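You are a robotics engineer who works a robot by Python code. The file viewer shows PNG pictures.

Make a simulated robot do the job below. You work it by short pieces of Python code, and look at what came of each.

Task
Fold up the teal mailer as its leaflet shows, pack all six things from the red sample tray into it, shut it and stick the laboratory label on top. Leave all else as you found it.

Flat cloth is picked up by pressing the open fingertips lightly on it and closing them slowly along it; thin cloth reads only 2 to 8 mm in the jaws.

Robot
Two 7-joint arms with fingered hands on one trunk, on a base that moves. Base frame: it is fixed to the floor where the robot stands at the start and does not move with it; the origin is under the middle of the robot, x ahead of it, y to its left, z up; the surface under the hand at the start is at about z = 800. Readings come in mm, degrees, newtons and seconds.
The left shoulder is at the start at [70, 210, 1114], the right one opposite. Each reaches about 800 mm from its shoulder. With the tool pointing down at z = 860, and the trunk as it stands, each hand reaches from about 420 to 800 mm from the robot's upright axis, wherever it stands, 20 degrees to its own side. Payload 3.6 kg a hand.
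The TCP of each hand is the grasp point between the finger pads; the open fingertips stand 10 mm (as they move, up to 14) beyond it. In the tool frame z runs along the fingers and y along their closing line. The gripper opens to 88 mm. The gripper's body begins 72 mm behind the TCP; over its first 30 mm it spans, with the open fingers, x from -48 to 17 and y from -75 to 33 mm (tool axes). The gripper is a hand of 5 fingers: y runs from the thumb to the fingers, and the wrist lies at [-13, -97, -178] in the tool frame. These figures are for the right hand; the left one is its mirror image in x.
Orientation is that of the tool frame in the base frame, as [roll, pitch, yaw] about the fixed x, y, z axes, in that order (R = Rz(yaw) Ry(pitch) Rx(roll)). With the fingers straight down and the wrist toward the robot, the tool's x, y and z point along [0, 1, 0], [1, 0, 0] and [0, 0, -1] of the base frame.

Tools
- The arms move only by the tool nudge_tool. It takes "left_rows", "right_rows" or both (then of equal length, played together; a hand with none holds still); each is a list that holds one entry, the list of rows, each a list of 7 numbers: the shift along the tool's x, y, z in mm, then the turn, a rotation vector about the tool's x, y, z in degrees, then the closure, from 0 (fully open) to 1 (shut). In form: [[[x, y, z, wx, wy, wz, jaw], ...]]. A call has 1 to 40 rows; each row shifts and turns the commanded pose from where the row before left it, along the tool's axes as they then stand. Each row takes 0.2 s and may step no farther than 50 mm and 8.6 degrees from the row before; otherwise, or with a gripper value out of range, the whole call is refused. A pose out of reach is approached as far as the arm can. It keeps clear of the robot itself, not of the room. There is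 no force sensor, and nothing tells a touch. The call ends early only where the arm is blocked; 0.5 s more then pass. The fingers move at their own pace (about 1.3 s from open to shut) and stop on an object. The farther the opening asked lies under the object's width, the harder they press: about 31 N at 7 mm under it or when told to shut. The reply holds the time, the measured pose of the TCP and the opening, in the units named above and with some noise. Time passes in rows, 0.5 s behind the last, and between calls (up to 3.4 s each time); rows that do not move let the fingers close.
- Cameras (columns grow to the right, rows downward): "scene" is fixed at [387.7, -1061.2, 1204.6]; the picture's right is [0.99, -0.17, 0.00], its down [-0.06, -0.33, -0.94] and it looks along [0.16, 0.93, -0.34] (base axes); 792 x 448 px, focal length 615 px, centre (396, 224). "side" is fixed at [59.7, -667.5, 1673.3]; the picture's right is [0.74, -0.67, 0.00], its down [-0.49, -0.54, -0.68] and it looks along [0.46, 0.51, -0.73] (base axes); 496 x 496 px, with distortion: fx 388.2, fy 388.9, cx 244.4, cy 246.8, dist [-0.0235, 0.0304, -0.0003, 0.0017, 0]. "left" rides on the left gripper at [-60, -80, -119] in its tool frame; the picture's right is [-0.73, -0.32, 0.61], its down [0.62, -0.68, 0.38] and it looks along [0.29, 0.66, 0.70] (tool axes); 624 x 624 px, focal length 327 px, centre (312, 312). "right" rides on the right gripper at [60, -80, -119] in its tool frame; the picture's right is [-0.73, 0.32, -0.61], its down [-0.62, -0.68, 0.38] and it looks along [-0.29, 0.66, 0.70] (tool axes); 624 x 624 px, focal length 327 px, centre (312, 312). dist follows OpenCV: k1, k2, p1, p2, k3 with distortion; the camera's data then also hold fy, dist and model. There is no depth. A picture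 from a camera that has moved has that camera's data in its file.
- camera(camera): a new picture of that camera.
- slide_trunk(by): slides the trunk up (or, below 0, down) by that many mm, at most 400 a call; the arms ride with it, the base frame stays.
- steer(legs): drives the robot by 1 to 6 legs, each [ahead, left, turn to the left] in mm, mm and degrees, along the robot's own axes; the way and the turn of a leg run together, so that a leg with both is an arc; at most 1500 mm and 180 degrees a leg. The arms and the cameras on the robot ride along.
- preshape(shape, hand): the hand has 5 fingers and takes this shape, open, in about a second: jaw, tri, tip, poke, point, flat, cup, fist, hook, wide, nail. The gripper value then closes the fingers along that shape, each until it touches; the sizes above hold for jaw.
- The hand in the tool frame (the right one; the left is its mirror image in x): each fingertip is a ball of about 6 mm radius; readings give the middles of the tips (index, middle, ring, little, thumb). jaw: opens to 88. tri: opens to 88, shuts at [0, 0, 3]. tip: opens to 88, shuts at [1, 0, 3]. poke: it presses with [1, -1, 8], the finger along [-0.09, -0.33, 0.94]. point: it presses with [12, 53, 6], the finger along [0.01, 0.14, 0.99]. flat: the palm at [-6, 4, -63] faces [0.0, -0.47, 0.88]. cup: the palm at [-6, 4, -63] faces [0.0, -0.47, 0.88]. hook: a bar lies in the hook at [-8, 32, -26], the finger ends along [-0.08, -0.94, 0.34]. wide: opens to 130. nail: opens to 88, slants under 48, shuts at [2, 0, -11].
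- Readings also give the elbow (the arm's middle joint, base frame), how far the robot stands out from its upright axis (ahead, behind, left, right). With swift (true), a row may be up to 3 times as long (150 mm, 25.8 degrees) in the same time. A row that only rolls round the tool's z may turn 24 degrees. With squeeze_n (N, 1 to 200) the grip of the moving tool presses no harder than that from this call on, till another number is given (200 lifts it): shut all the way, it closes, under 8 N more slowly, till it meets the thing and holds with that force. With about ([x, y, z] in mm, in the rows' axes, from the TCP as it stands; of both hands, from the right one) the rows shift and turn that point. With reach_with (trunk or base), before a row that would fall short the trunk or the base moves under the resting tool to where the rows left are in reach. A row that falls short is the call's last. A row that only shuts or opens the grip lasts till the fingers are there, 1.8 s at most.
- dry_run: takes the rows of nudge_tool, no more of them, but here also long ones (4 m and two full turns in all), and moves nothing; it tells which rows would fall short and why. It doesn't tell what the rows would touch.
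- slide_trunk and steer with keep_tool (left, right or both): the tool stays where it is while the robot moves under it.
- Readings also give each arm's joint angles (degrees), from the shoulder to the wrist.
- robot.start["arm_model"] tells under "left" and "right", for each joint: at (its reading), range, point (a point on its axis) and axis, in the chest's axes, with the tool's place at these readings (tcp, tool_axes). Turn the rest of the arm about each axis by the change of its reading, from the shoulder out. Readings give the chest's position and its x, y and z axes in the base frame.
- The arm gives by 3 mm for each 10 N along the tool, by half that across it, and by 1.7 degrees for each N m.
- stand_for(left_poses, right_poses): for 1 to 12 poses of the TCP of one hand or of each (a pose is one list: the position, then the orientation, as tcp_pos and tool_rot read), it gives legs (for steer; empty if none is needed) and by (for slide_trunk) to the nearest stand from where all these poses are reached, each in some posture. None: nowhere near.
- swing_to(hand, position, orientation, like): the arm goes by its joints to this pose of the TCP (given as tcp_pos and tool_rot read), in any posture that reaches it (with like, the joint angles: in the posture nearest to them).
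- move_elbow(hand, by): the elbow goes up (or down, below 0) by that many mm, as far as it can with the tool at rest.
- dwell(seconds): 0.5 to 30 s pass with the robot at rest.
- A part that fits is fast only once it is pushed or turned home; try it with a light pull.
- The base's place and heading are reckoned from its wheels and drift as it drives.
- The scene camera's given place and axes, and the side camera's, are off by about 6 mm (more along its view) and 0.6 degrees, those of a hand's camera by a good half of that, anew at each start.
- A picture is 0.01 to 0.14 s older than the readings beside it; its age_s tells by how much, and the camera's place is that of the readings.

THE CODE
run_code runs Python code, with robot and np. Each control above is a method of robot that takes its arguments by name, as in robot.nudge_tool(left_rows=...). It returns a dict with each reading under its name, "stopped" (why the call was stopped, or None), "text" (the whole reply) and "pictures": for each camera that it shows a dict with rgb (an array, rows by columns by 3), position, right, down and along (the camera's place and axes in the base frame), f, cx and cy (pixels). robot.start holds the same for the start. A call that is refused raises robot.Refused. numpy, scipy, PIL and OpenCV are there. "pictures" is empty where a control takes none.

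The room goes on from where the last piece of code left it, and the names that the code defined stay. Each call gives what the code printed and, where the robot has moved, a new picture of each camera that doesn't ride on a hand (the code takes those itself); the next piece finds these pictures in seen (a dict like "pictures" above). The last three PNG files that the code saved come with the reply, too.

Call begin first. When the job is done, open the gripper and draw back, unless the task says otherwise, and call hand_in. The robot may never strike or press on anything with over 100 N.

Request:
begin()

```text
The code runs in /workdir/runs/start0.
t: 0.0
left_tcp_pos: [558.7, 107.1, 1069.7]
left_tool_rot: [-179.8, 0.1, 90.0]
left_finger_gap: 87.6
left_shape: jaw
left_fingertips: [[-4.6, 49.2, 1.0], [8.8, 49.8, 2.9], [23.0, 50.0, 0.5], [36.0, 48.3, -16.0], [0.8, -50.1, 1.1]]
left_joint angles: [111.4, 37.1, -92.7, 102.3, 75.1, -81.0, 66.6]
left_elbow: [315.2, 373.1, 1208.4]
right_tcp_pos: [526.2, -263.3, 995.9]
right_tool_rot: [-179.9, 0.0, 89.9]
right_finger_gap: 87.3
right_shape: jaw
right_fingertips: [[5.3, 48.6, 2.1], [-9.0, 50.3, 2.8], [-23.9, 50.5, 0.5], [-35.8, 48.1, -16.3], [-0.6, -49.3, 0.6]]
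right_joint angles: [79.8, 64.3, -66.1, 115.7, 64.2, -80.9, 49.2]
right_elbow: [228.1, -474.8, 1099.7]
trunk travel left (down, up): [-650.0, 290.0]
robot x, y, heading: [-0.0, -1.1, -0.1]
stands out: [622.0, 267.0, 435.0, 548.0]
chest position: [2.8, -0.8, 1114.2]
chest axes: [[1.0, 0.0, -0.0029], [0.0, 1.0, 0.0006], [0.0029, -0.0006, 1.0]]
at 0 s; pictures: scene, side
```

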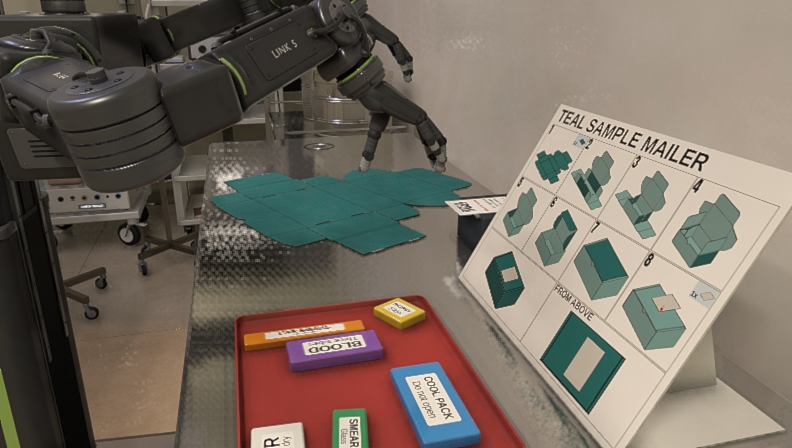

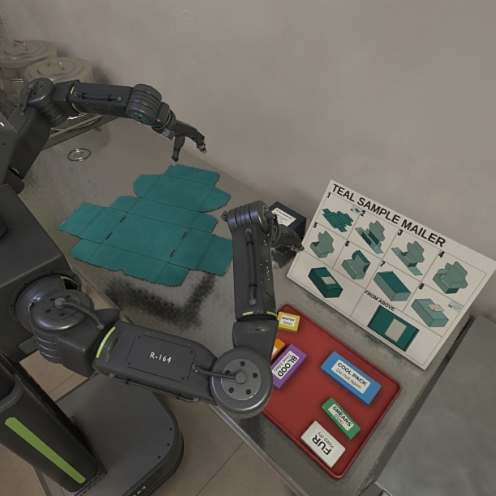

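```python
from PIL import Image
import cv2, json
print(robot.start.keys())
print(json.dumps(robot.start["arm_model"],default=lambda o:np.array(o).tolist()))
def cam(n):
    r=robot.camera(camera=n); return r['pictures'][n]
def save(p,name,crop=None,s=1):
    im=Image.fromarray(p['rgb'] if isinstance(p,dict) else p)
    if crop: im=im.crop(crop)
    if s!=1: im=im.resize((int(im.width*s),int(im.height*s)),Image.LANCZOS)
    im.save(name)
L=cam('left');R=cam('right');S=cam('scene')
save(L,'l.png',s=1.5);save(R,'r.png',s=1.5);save(S,'s.png',(440,90,792,448),3.5)
print({k:v for k,v in L.items() if k!='rgb'})
```

```text
dict_keys(['stopped', 'text', 't', 'left_tcp_pos', 'left_tool_rot', 'left_finger_gap', 'left_shape', 'left_fingertips', 'left_joint angles', 'left_elbow', 'right_tcp_pos', 'right_tool_rot', 'right_finger_gap', 'right_shape', 'right_fingertips', 'right_joint angles', 'right_elbow', 'trunk travel left (down, up)', 'robot x, y, heading', 'stands out', 'chest position', 'chest axes', 'pictures', 'arm_model'])
{"left": {"at": [111.44, 37.12, -92.7, 102.26, 75.1, -80.96, 66.65], "range": [[-66.0, 170.0], [-23.0, 147.0], [-147.0, 147.0], [2.0, 144.0], [-164.0, 164.0], [-81.0, 81.0], [-172.0, 172.0]], "point": [[66.8, 143.0, 0.3], [66.8, 210.9, 0.2], [135.0, 266.5, 27.2], [311.0, 372.9, 95.4], [373.6, 300.7, 115.3], [454.2, 121.2, 137.5], [487.5, 121.2, 93.8]], "axis": [[0.0, -1.0, 0.0006], [-0.3682, 0.0005, 0.9297], [-0.7414, -0.6036, -0.2933], [0.3414, 0.037, -0.9392], [-0.4071, 0.9064, -0.1123], [-0.7308, -0.3971, -0.5552], [-0.605, 0.0002, 0.7963]], "slides": [false, false, false, false, false, false, false], "tcp": [551.8, 108.5, -39.9], "tool_axes": [[-0.0005, 1.0, -0.0006], [1.0, 0.0005, 0.0039], [0.0039, -0.0006, -1.0]]}, "right": {"at": [79.85, 64.26, -66.05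, 115.66, 64.18, -80.88, 49.24], "range": [[-66.0, 170.0], [-23.0, 147.0], [-147.0, 147.0], [2.0, 144.0], [-164.0, 164.0], [-81.0, 81.0], [-172.0, 172.0]], "point": [[66.8, -141.7, 0.4], [66.8, -209.6, 0.5], [106.1, -292.5, -6.4], [223.6, -474.4, -15.0], [302.7, -423.4, 10.9], [423.3, -275.2, 63.1], [456.6, -275.3, 19.3]], "axis": [[0.0, -1.0, 0.0006], [-0.1734, -0.0006, -0.9849], [0.4277, -0.9008, -0.0748], [-0.2016, -0.1757, 0.9636], [0.609, 0.748, 0.2638], [0.6027, -0.6527, 0.4591], [0.6056, -0.0005, -0.7958]], "slides": [false, false, false, false, false, false, false], "tcp": [521.0, -262.7, -114.3], "tool_axes": [[0.0001, 1.0, -0.0005], [1.0, -0.0001, 0.0047], [0.0047, -0.0005, -1.0]]}}
{'position': array([ 479.4,   48.5, 1190.1]), 'right': array([-0.3219, -0.7252, -0.6086]), 'down': array([-0.6827,  0.6232, -0.3816]), 'along': array([ 0.656 ,  0.2927, -0.6957]), 'f': 326.6, 'cx': 312.0, 'cy': 312.0, 'age_s': 0.038}
at 0 s; pictures: l.png, r.png, s.png
```

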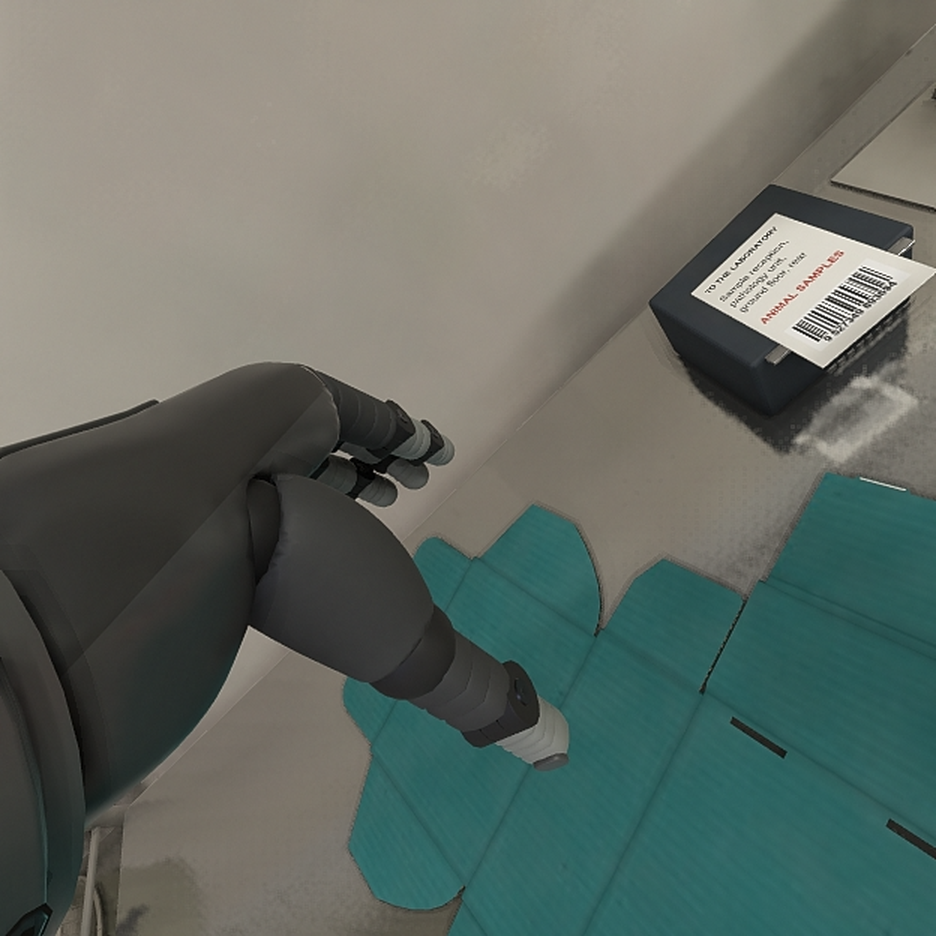

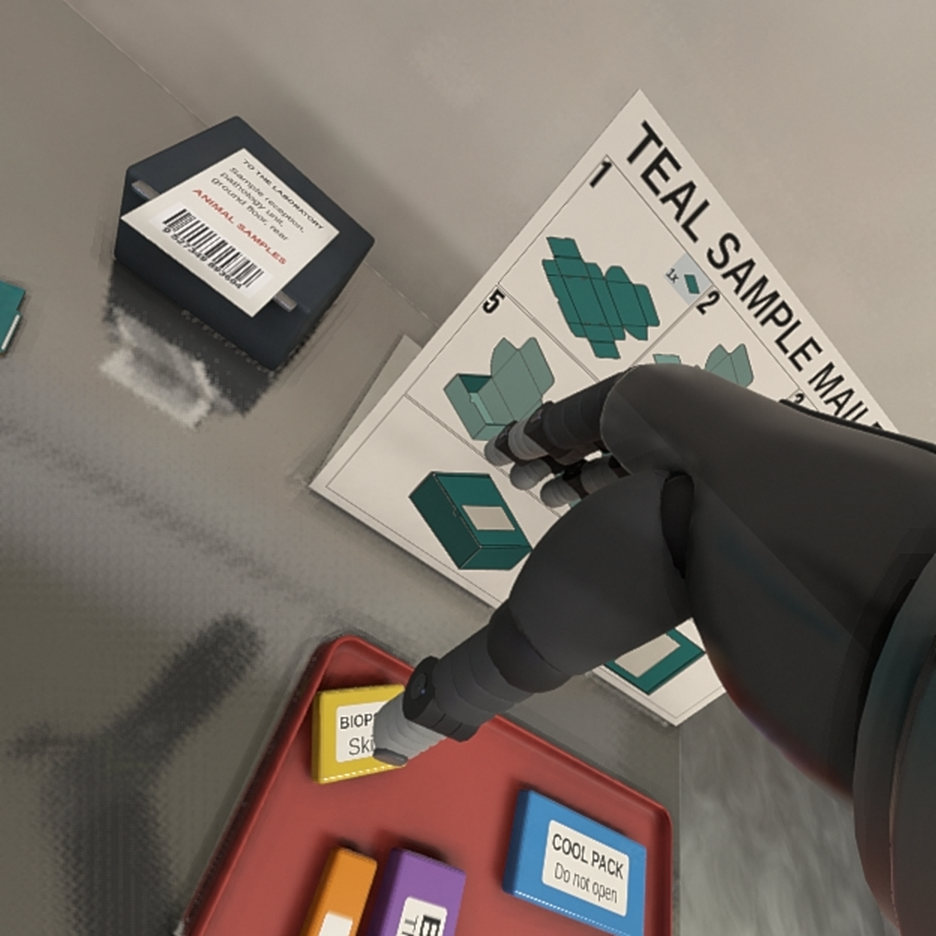

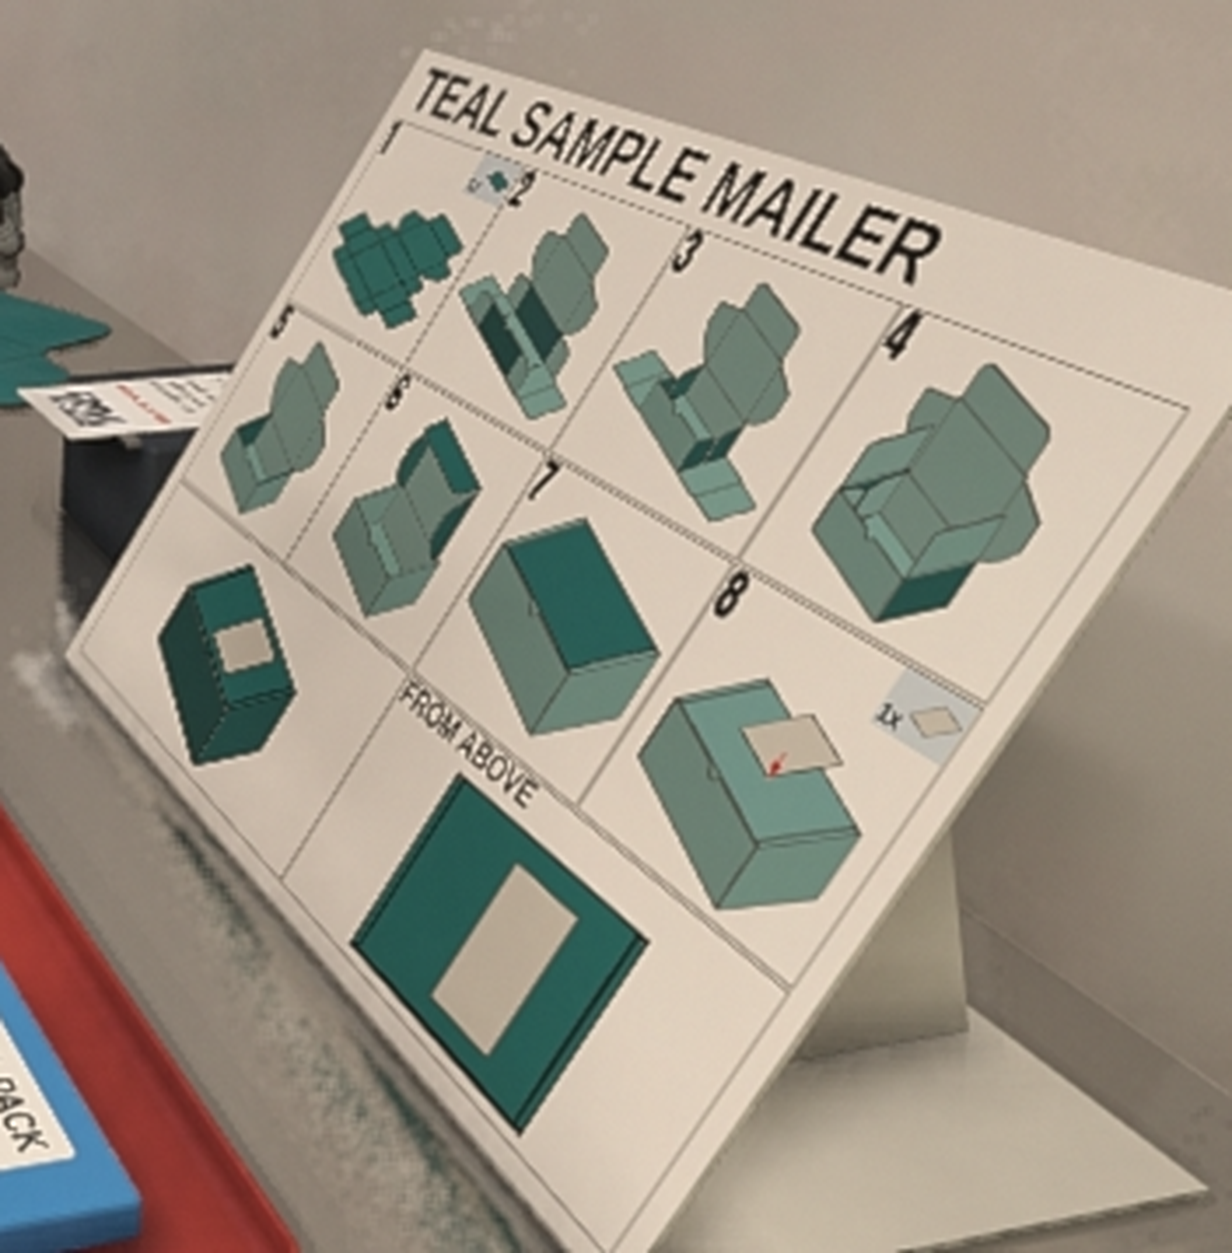

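```python
from scipy.spatial.transform import Rotation as Rot, Slerp
np.set_printoptions(precision=1,suppress=True,linewidth=150)
ST=dict(robot.start)
def rpy2R(r): return Rot.from_euler('xyz',r,degrees=True).as_matrix()
def R2rpy(R): return Rot.from_matrix(R).as_euler('xyz',degrees=True)
def upd(r):
    global ST
    for k,v in r.items():
        if k!='pictures': ST[k]=v
    return r
def pose(h): return np.array(ST[h+'_tcp_pos'],float), rpy2R(ST[h+'_tool_rot'])
def proj(p,P):
    P=np.asarray(P,float); d=P-p['position']
    x=d@p['right'];y=d@p['down'];z=d@p['along']
    x=x/z;y=y/z
    if 'dist' in p:
        k1,k2,p1,p2,k3=p['dist']; r2=x*x+y*y; f=1+k1*r2+k2*r2*r2+k3*r2**3
        x,y=x*f+2*p1*x*y+p2*(r2+2*x*x), y*f+p1*(r2+2*y*y)+2*p2*x*y
    return np.stack([p['cx']+p['f']*x,p['cy']+p.get('fy',p['f'])*y],-1)
def ray(p,uv):
    u,v=uv
    x=(u-p['cx'])/p['f'];y=(v-p['cy'])/p.get('fy',p['f'])
    if 'dist' in p:
        x,y=cv2.undistortPoints(np.array([[[x,y]]],float),np.eye(3),np.array(p['dist'],float))[0,0]
    d=x*np.array(p['right'])+y*np.array(p['down'])+np.array(p['along']); return d/np.linalg.norm(d)
def onz(p,uv,z=800):
    d=ray(p,uv); return p['position']+d*(z-p['position'][2])/d[2]
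def tri(*obs):
    A=np.zeros((3,3));b=np.zeros(3)
    for p,uv in obs:
        d=ray(p,uv);M=np.eye(3)-np.outer(d,d);A+=M;b+=M@p['position']
    X=np.linalg.solve(A,b)
    return X,[float(np.linalg.norm(np.cross(X-p['position'],ray(p,uv)))) for p,uv in obs]
def top(p,xr=(250,900),yr=(-350,500),z=802,s=1.4,grid=50):
    # image: up=+x, left=+y
    H=int((xr[1]-xr[0])*s);W=int((yr[1]-yr[0])*s)
    X=xr[1]-(np.arange(H)+.5)/s;Y=yr[1]-(np.arange(W)+.5)/s
    P=np.stack(np.broadcast_arrays(X[:,None],Y[None,:],z),-1).astype(float)
    uv=proj(p,P).astype(np.float32)
    uv[((P-p['position'])@p['along'])<=0]=-10
    im=cv2.remap(p['rgb'],uv[...,0]-.5,uv[...,1]-.5,cv2.INTER_CUBIC)
    if grid:
        ov=im.copy()
        for x in range(int(np.ceil(xr[0]/grid))*grid,int(xr[1]),grid):
            r=int((xr[1]-x)*s);cv2.line(ov,(0,r),(W,r),(255,255,0),1);cv2.putText(im,str(x),(0,r),0,.4,(255,255,255),1);cv2.putText(ov,str(x),(0,r),0,.4,(255,255,255),1)
        for y in range(int(np.ceil(yr[0]/grid))*grid,int(yr[1]),grid):
            c=int((yr[1]-y)*s);cv2.line(ov,(c,0),(c,H),(255,255,0),1);cv2.putText(im,str(y),(c,10),0,.4,(255,255,255),1);cv2.putText(ov,str(y),(c,10),0,.4,(255,255,255),1)
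        im=cv2.addWeighted(im,.75,ov,.25,0)
    return im
D=cam('side')
print({k:v for k,v in D.items() if k!='rgb'})
save(top(D,yr=(-650,500),s=1.1),'a.png');save(top(S,yr=(-650,500),s=1.1),'b.png');save(top(L,yr=(-650,500),s=1.1),'c.png')
```

```text
{'position': array([  59.7, -667.5, 1673.3]), 'right': array([ 0.7, -0.7,  0. ]), 'down': array([-0.5, -0.5, -0.7]), 'along': array([ 0.5,  0.5, -0.7]), 'f': 388.2, 'cx': 244.4, 'cy': 246.8, 'fy': 388.9, 'dist': array([-0.,  0., -0.,  0.,  0.]), 'model': 'radial', 'age_s': 0.044}
at 0 s; pictures: a.png, b.png, c.png
```

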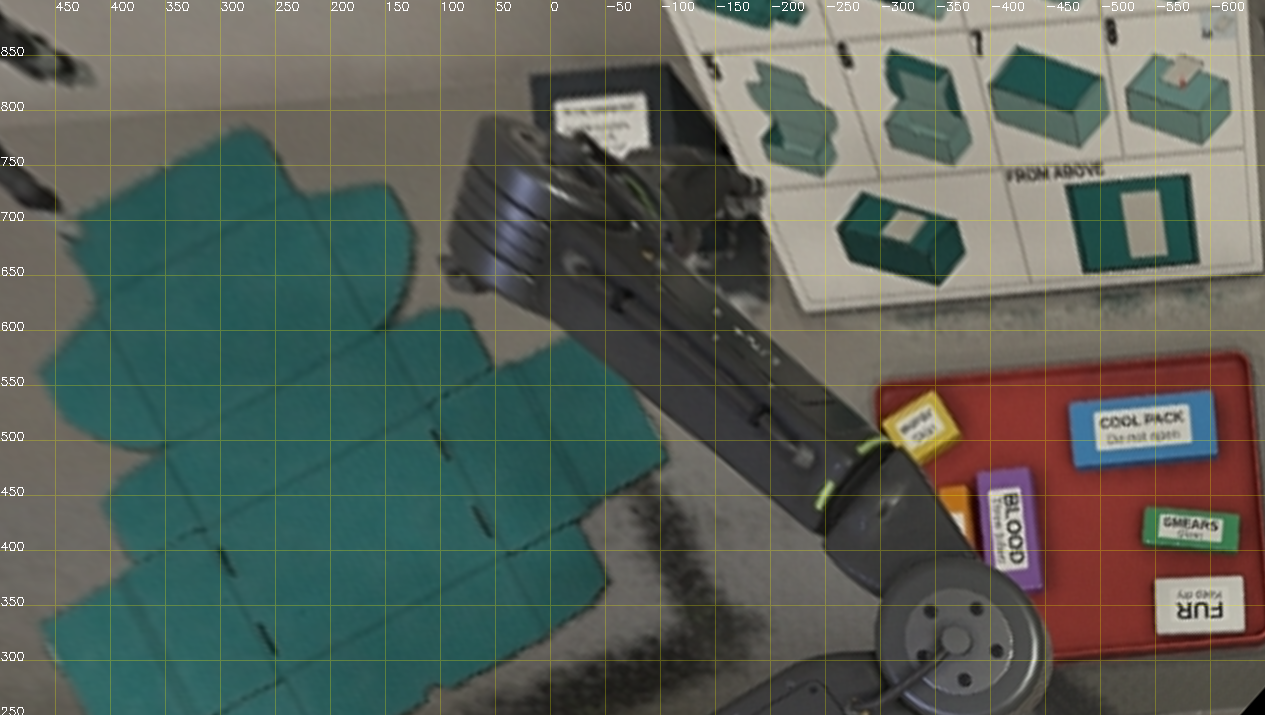

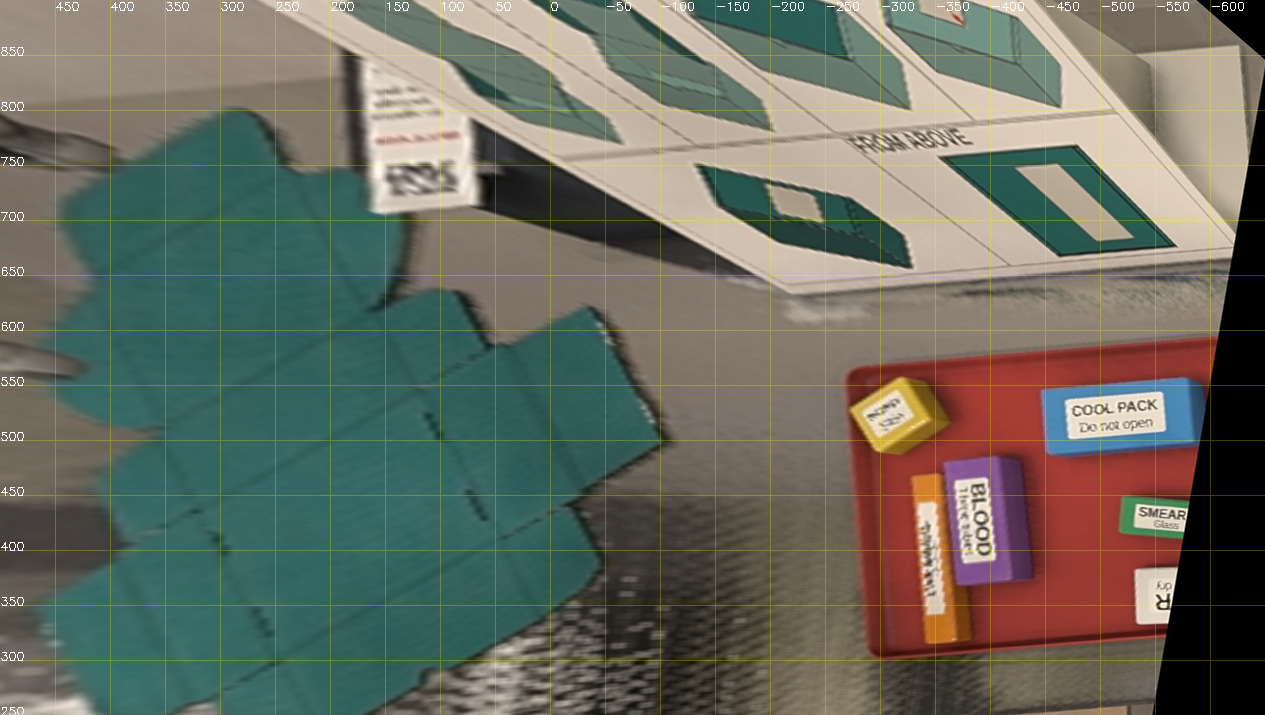

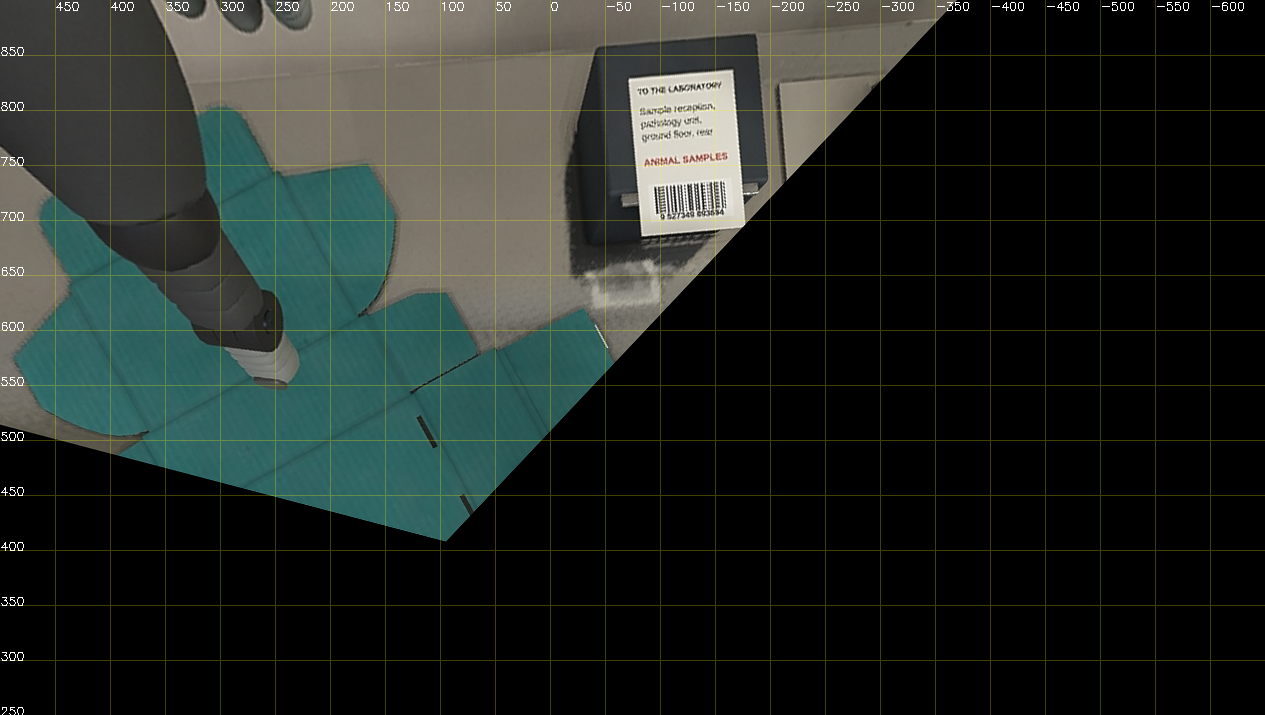

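```python
from scipy.optimize import least_squares
AM=robot.start['arm_model']
def fk(h,q,chest=None,pts=False):
    m=AM[h];R=np.eye(3);t=np.zeros(3);P=[]
    for i in range(7):
        a=np.array(m['axis'][i]);a=a/np.linalg.norm(a);p=np.array(m['point'][i])
        P.append(R@p+t)
        Ri=Rot.from_rotvec(a*np.radians(q[i]-m['at'][i])).as_matrix()
        t=R@(p-Ri@p)+t;R=R@Ri
    pos=R@np.array(m['tcp'])+t;Rt=R@np.array(m['tool_axes']).T
    cp,cR=chest if chest is not None else (np.array(ST['chest position']),np.array(ST['chest axes']).T)
    if pts: return cR@pos+cp,cR@Rt,np.array(P)@cR.T+cp
    return cR@pos+cp,cR@Rt
def ik(h,p,R,q0=None,chest=None,margin=2):
    rg=np.array(AM[h]['range']);lo=rg[:,0]+margin;hi=rg[:,1]-margin
    q0=np.clip(np.array(ST[h+'_joint angles'] if q0 is None else q0,float),lo+.01,hi-.01)
    def f(q):
        a,b=fk(h,q,chest); return np.r_[a-p,Rot.from_matrix(b@R.T).as_rotvec()*200,(q-q0)*.01]
    s=least_squares(f,q0,bounds=(lo,hi),max_nfev=60)
    return s.x,np.linalg.norm(s.fun[:6])
for h in('left','right'):
    a,b,P=fk(h,ST[h+'_joint angles'],pts=True);print(a,pose(h)[0],R2rpy(b));print(P)
CMD={h:pose(h) for h in('left','right')}
JAW={'left':0.,'right':0.}
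def Rz(a): return Rot.from_euler('z',a,degrees=True).as_matrix()
def Ry(a): return Rot.from_euler('y',a,degrees=True).as_matrix()
def Rx(a): return Rot.from_euler('x',a,degrees=True).as_matrix()
R0=np.array([[0,1,0],[1,0,0],[0,0,-1.]])
def interp(a,b,n):
    rv=Rot.from_matrix(a[1].T@b[1]).as_rotvec()
    return [(a[0]+(b[0]-a[0])*k/n,a[1]@Rot.from_rotvec(rv*k/n).as_matrix()) for k in range(1,n+1)]
def nsteps(a,b,v,w):
    return max(1,int(np.ceil(max(np.linalg.norm(b[0]-a[0])/v,np.degrees(Rot.from_matrix(a[1].T@b[1]).magnitude())/w)-1e-6)))
def torows(start,poses,jaws):
    rows=[];p,R=start
    for (p2,R2),j in zip(poses,jaws):
        rows.append([*map(float,R.T@(p2-p)),*map(float,np.degrees(Rot.from_matrix(R.T@R2).as_rotvec())),float(j)]);p,R=p2,R2
    return rows
def err(h):
    p,R=pose(h);return p-CMD[h][0],np.degrees(Rot.from_matrix(R@CMD[h][1].T).as_rotvec())
for h in('left','right'): print(robot.dry_run(**{h+'_rows':[[[0,0,10,0,0,0,0]]]})['text'])
print(D['position'],S['position'])
```

```text
[ 554.2  107.6 1072.3] [ 558.7  107.1 1069.7] [-180.    -0.1   90. ]
[[  69.6  142.2 1114.4]
 [  69.6  210.1 1114.3]
 [ 137.9  265.7 1141.1]
 [ 314.2  372.  1208.8]
 [ 376.8  299.7 1228.4]
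 [ 457.3  120.1 1250.1]
 [ 490.4  120.1 1206.3]]
[ 523.  -263.6  997.5] [ 526.2 -263.3  995.9] [-180.     0.1   90. ]
[[  69.6 -142.5 1114.3]
 [  69.6 -210.4 1114.4]
 [ 108.8 -293.3 1107.3]
 [ 226.2 -475.3 1098.1]
 [ 305.4 -424.3 1123.7]
 [ 426.2 -276.1 1175.3]
 [ 459.3 -276.2 1131.4]]
every row is in reach
left fingertips at the last pose, as now bent (base frame): [[606.0, 103.0, 1060.0], [607.0, 117.0, 1059.0], [607.0, 131.0, 1062.0], [605.0, 144.0, 1078.0], [507.0, 108.0, 1061.0]]
every row is in reach
right fingertips at the last pose, as now bent (base frame): [[575.0, -258.0, 985.0], [576.0, -272.0, 984.0], [576.0, -286.0, 987.0], [574.0, -299.0, 1003.0], [476.0, -263.0, 986.0]]
[  59.7 -667.5 1673.3] [  387.7 -1061.2  1204.6]
at 0 s; pictures: scene, side
```

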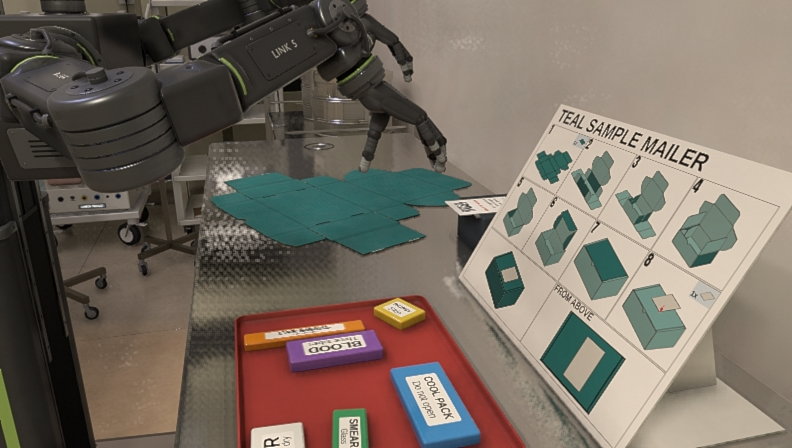

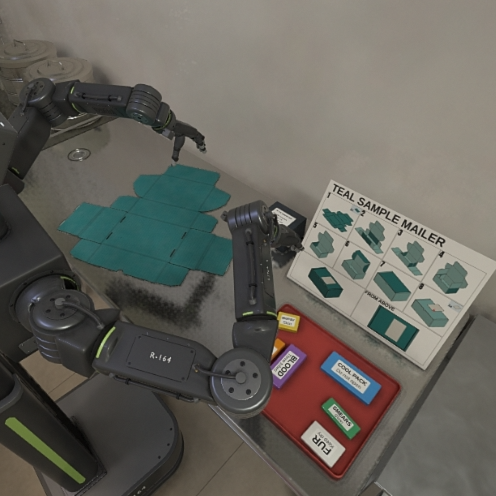

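```python
def run(paths,jaws=None,quiet=False,**kw):
    # paths: {hand:[poses]} equal length ; jaws {hand:[...] or scalar}
    n=max(len(v) for v in paths.values());jaws=jaws or {}
    P={};J={}
    for h,v in paths.items():
        P[h]=list(v)+[v[-1]]*(n-len(v))
        j=jaws.get(h,JAW[h]);J[h]=[j]*n if np.isscalar(j) else list(j)+[j[-1]]*(n-len(j))
    for s in range(0,n,40):
        a={h+'_rows':[torows(CMD[h],P[h][s:s+40],J[h][s:s+40])] for h in P}
        r=upd(robot.nudge_tool(**a,**kw))
        for h in P: CMD[h]=P[h][min(n,s+40)-1];JAW[h]=J[h][min(n,s+40)-1]
        if r['stopped']:
            print('STOPPED',r['stopped']);print(r['text'][:600])
            for h in P: print(h,'err',*err(h));CMD[h]=pose(h)
            return r
    if not quiet:
        for h in P: print(h,pose(h)[0],R2rpy(pose(h)[1]),'err',*err(h),'gap',ST[h+'_finger_gap'],'q',np.array(ST[h+'_joint angles']).round(0))
    return r
def path(h,wps,v=30,w=6,start=None):
    out=[];a=start or CMD[h]
    for b in wps:
        b=(np.array(b[0],float),a[1] if b[1] is None else b[1]);out+=interp(a,b,nsteps(a,b,v,w));a=b
    return out
def go(h,p=None,R=None,jaw=None,v=30,w=6,**kw):
    p=CMD[h][0] if p is None else p
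    return run({h:path(h,[(p,R)],v,w)},None if jaw is None else {h:jaw},**kw)
def dry(h,wps):
    P=path(h,wps,100,20)
    r=robot.dry_run(**{h+'_rows':[torows(CMD[h],P,[JAW[h]]*len(P))]});print(r['text'][:700]);return r
Rr=Rz(-45)@Ry(-25)@R0
dry('right',[([500,-330,1080],Rr)])
Rl=Rz(25)@Ry(5)@R0
dry('left',[([430,260,1080],Rl)])
dry('left',[([430,260,1080],Rz(25)@R0)])
print(ik('right',np.array([500,-330,1080]),Rr),ik('left',np.array([430,260,1080]),Rl))
```

```text
right hand would fall short: row 3 (row 3: joint 3, 6 at its end (1 is at the shoulder); short by 17.0 mm and 8.0 degrees; another posture of the arm reaches the last pose; with reach_with the robot looks for a place from which the rows are in reach)
right fingertips at the last pose, as now bent (base frame): [[535.0, -358.0, 1100.0], [526.0, -369.0, 1100.0], [515.0, -378.0, 1102.0], [500.0, -381.0, 1116.0], [468.0, -298.0, 1059.0]]
every row is in reach
left fingertips at the last pose, as now bent (base frame): [[474.0, 277.0, 1076.0], [469.0, 290.0, 1075.0], [463.0, 303.0, 1078.0], [457.0, 314.0, 1094.0], [383.0, 240.0, 1085.0]]
every row is in reach
left fingertips at the last pose, as now bent (base frame): [[475.0, 277.0, 1080.0], [470.0, 290.0, 1079.0], [464.0, 303.0, 1082.0], [456.0, 314.0, 1098.0], [383.0, 240.0, 1081.0]]
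(array([ 152.7,   52.6, -145. ,  123.3,   60.3,  -79. ,  104.8]), np.float64(32.31988723719975)) (array([ 158.4,   56.9, -137.4,  126.6,   92.4,  -79. ,   82.9]), np.float64(0.003499318337806465))
at 0 s; pictures: scene, side
```

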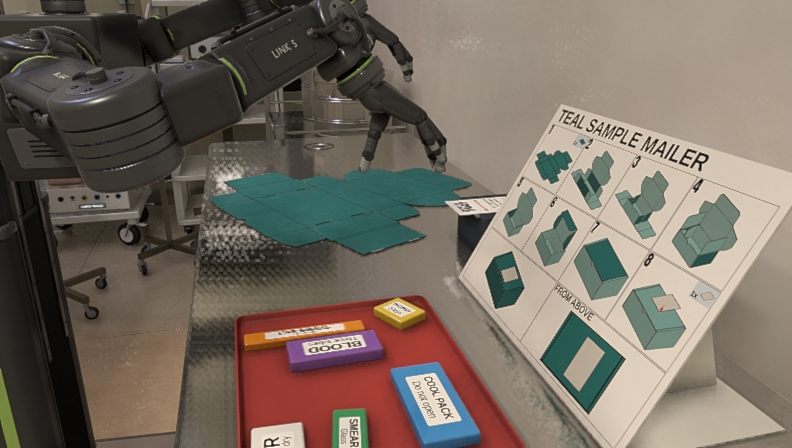

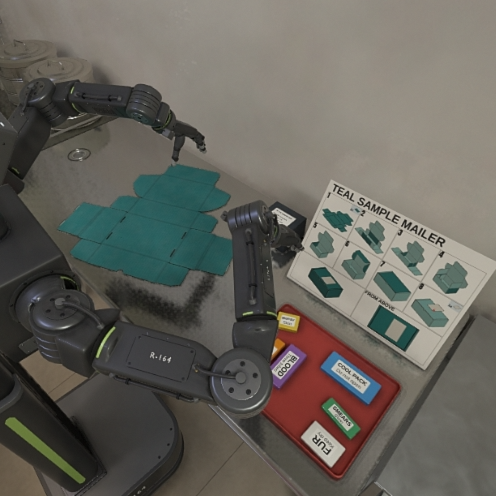

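```python
def sync():
    for h in CMD: CMD[h]=pose(h)
r=upd(robot.slide_trunk(by=150));sync();print(r['text'])
Rr=Rz(-20)@Ry(-15)@R0
r=dry('right',[([550,-470,1050],Rr)])
r2=dry('left',[([430,260,1100],Rz(15)@Ry(8)@R0)])
```

```text
t: 2.5
left_tcp_pos: [558.1, 105.0, 1219.8]
left_tool_rot: [-179.7, 0.0, 90.0]
left_finger_gap: 87.6
left_shape: jaw
left_fingertips: [[-4.6, 49.2, 1.0], [8.8, 49.8, 2.9], [23.0, 50.0, 0.5], [36.0, 48.3, -16.0], [0.8, -50.1, 1.1]]
left_joint angles: [111.6, 37.1, -92.8, 102.3, 75.3, -81.0, 66.7]
left_elbow: [313.0, 371.2, 1357.7]
right_tcp_pos: [526.8, -264.6, 1144.7]
right_tool_rot: [-179.9, -0.1, 89.9]
right_finger_gap: 87.3
right_shape: jaw
right_fingertips: [[5.3, 48.6, 2.1], [-9.0, 50.3, 2.8], [-23.9, 50.5, 0.5], [-35.8, 48.1, -16.3], [-0.6, -49.3, 0.6]]
right_joint angles: [80.1, 64.3, -66.3, 115.6, 64.3, -80.8, 49.3]
right_elbow: [227.4, -477.0, 1248.6]
trunk travel left (down, up): [-800.0, 140.0]
robot x, y, heading: [-0.0, -1.1, -0.1]
stands out: [622.0, 267.0, 435.0, 548.0]
chest position: [4.5, -0.9, 1263.8]
chest axes: [[1.0, 0.0, -0.0032], [0.0, 1.0, 0.0006], [0.0032, -0.0006, 1.0]]
every row is in reach
right fingertips at the last pose, as now bent (base frame): [[596.0, -480.0, 1064.0], [592.0, -494.0, 1063.0], [587.0, -507.0, 1066.0], [577.0, -517.0, 1081.0], [504.0, -452.0, 1039.0]]
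every row is in reach
left fingertips at the last pose, as now bent (base frame): [[477.0, 271.0, 1093.0], [474.0, 284.0, 1091.0], [471.0, 298.0, 1094.0], [468.0, 311.0, 1110.0], [381.0, 250.0, 1107.0]]
at 2 s; pictures: scene, side
```

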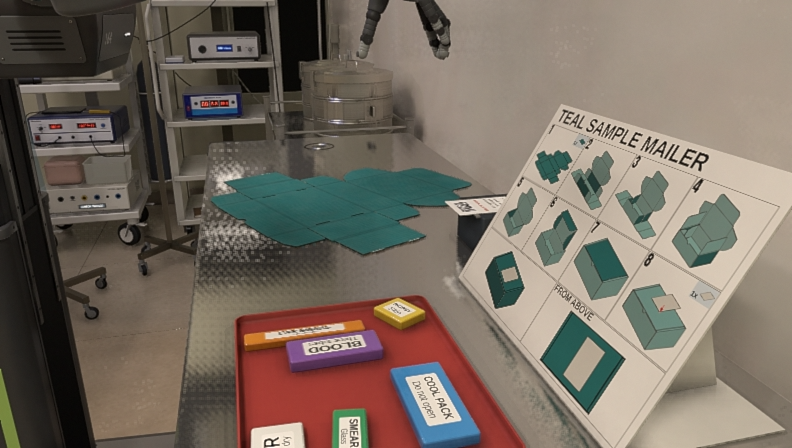

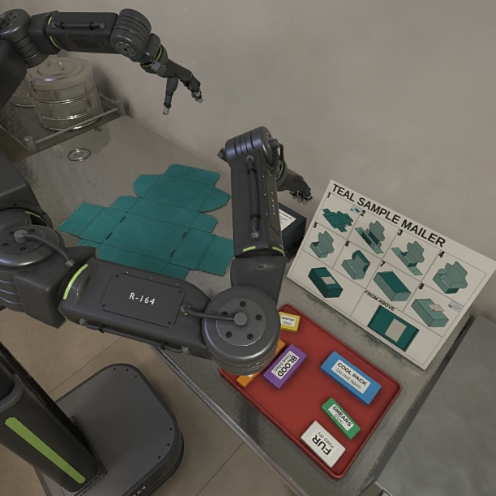

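```python
go('right',[550,-470,1050],Rr)
go('left',[430,260,1100],Rz(15)@Ry(8)@R0)
L=cam('left');R=cam('right')
save(R,'r.png',s=2);save(L,'l.png',s=1.5)
```

```text
right [ 551.9 -470.6 1056. ] [165.  -0.  70.] err [ 1.9 -0.6  6. ] [-0. -0. -0.] gap 87.6 q [ 67.  83. -75. 104.  41. -48.  62.]
left [ 428.5  263.2 1101.8] [-172.1    0.1  105.1] err [-1.5  3.2  1.8] [-0.1 -0.1  0.1] gap 87.6 q [ 126.   70. -123.  134.   70.  -76.   80.]
at 8 s; pictures: scene, side, r.png, l.png
```

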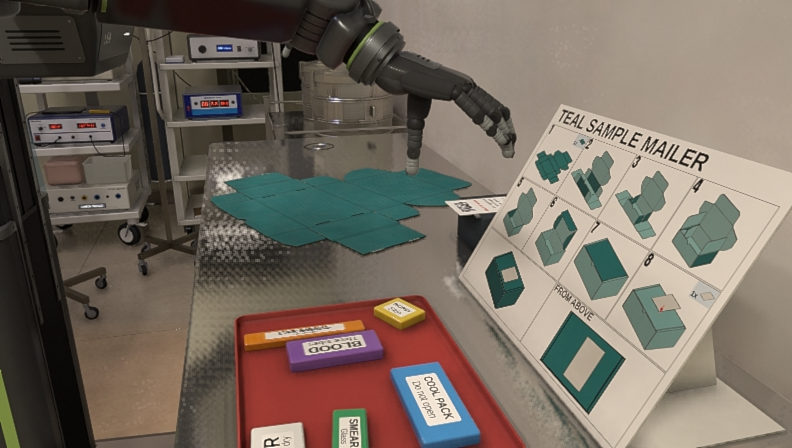

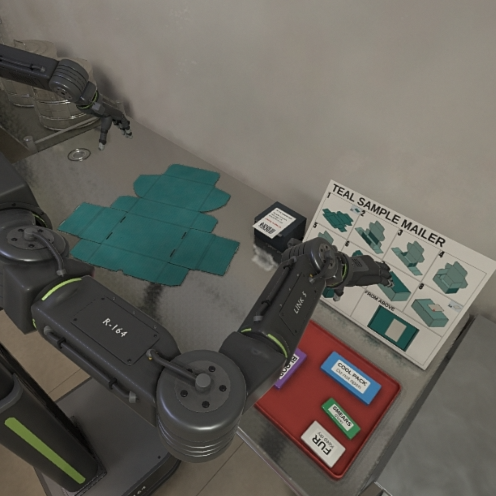

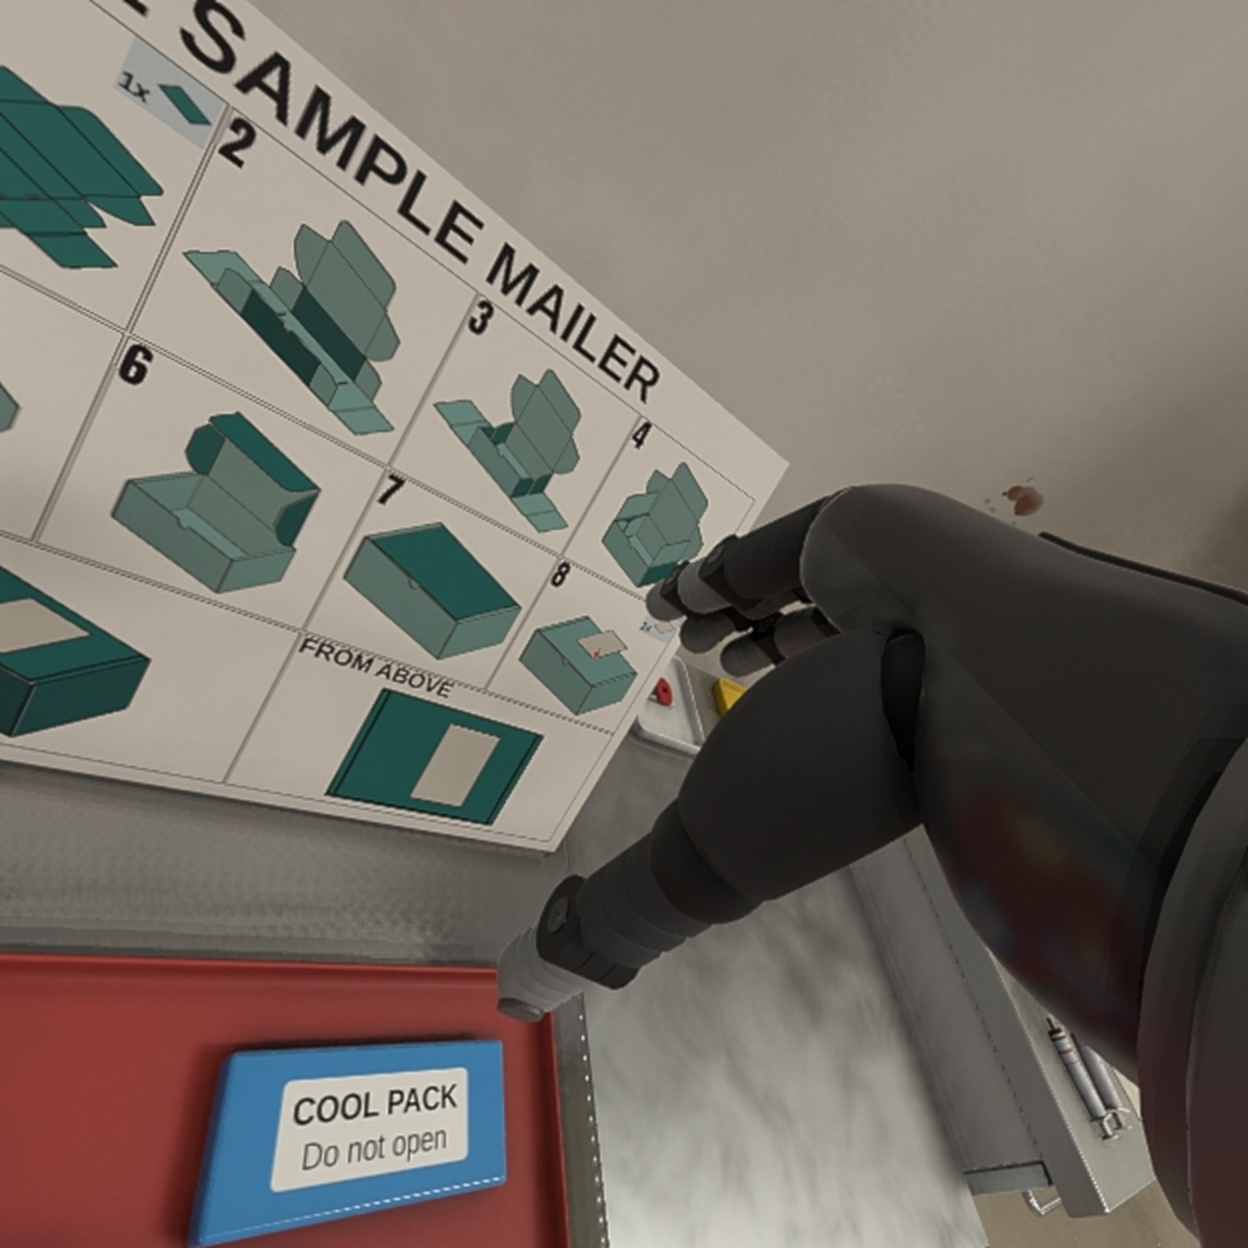

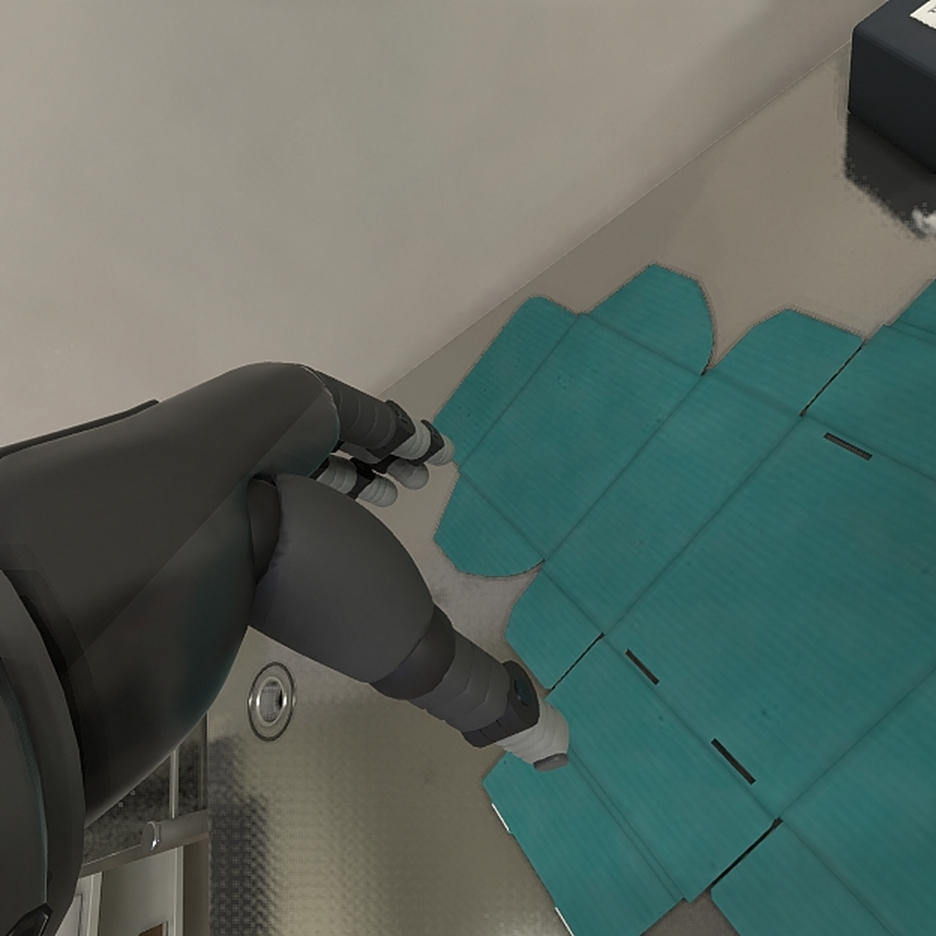

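```python
TL,e=tri((S,(561,104)),(D,(331,180)));print(TL,e)
BL,e=tri((S,(458,277)),(D,(287,276)));print(BL,e)
BR,e=tri((R,(278,426)),(D,(419,374)));print(BR,e)
TR,e=tri((R,(394,232)),(D,(497,262)));print(TR,e)
def plane(p,O,U,V,s=2,ur=None,vr=None):
    ur=ur or (0,np.linalg.norm(U));vr=vr or (0,np.linalg.norm(V))
    u=U/np.linalg.norm(U);v=V/np.linalg.norm(V)
    a=np.arange(ur[0],ur[1],1/s);b=np.arange(vr[0],vr[1],1/s)
    P=O+a[None,:,None]*u+b[:,None,None]*v
    uv=proj(p,P).astype(np.float32)
    return cv2.remap(p['rgb'],uv[...,0]-.5,uv[...,1]-.5,cv2.INTER_CUBIC)
Rleaf=[R]
go('right',[560,-560,1050],Rz(-10)@Ry(-15)@R0);Rleaf.append(cam('right'))
go('right',[560,-400,1050],Rz(0)@Ry(-15)@R0);Rleaf.append(cam('right'))
for i,p in enumerate(Rleaf): save(plane(p,TL,TR-TL,BL-TL,s=3),f'a{i}.png')
```

```text
[ 772.2 -218.4 1061.8] [5.786214921439981, 5.786214921440161]
[ 623.6 -231.2  804.8] [5.9656665231578145, 5.965666523157753]
[ 646.7 -645.2  803.6] [10.831292390133916, 10.831292390134015]
[ 796.8 -629.1 1067. ] [0.34777710477830426, 0.34777710477807117]
right [ 558.1 -560.2 1054.7] [164.9   0.2  79.9] err [-1.9 -0.2  4.7] [-0.2 -0.1 -0.1] gap 87.6 q [ 67.  84. -75.  83.  74. -30.  18.]
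right [ 560.4 -397.  1052.9] [165.    0.2  90.1] err [0.4 3.  2.9] [-0.2 -0.   0.1] gap 87.6 q [ 64.  80. -72. 106.  51. -39.  43.]
at 12 s; pictures: scene, side, a0.png, a1.png, a2.png
```

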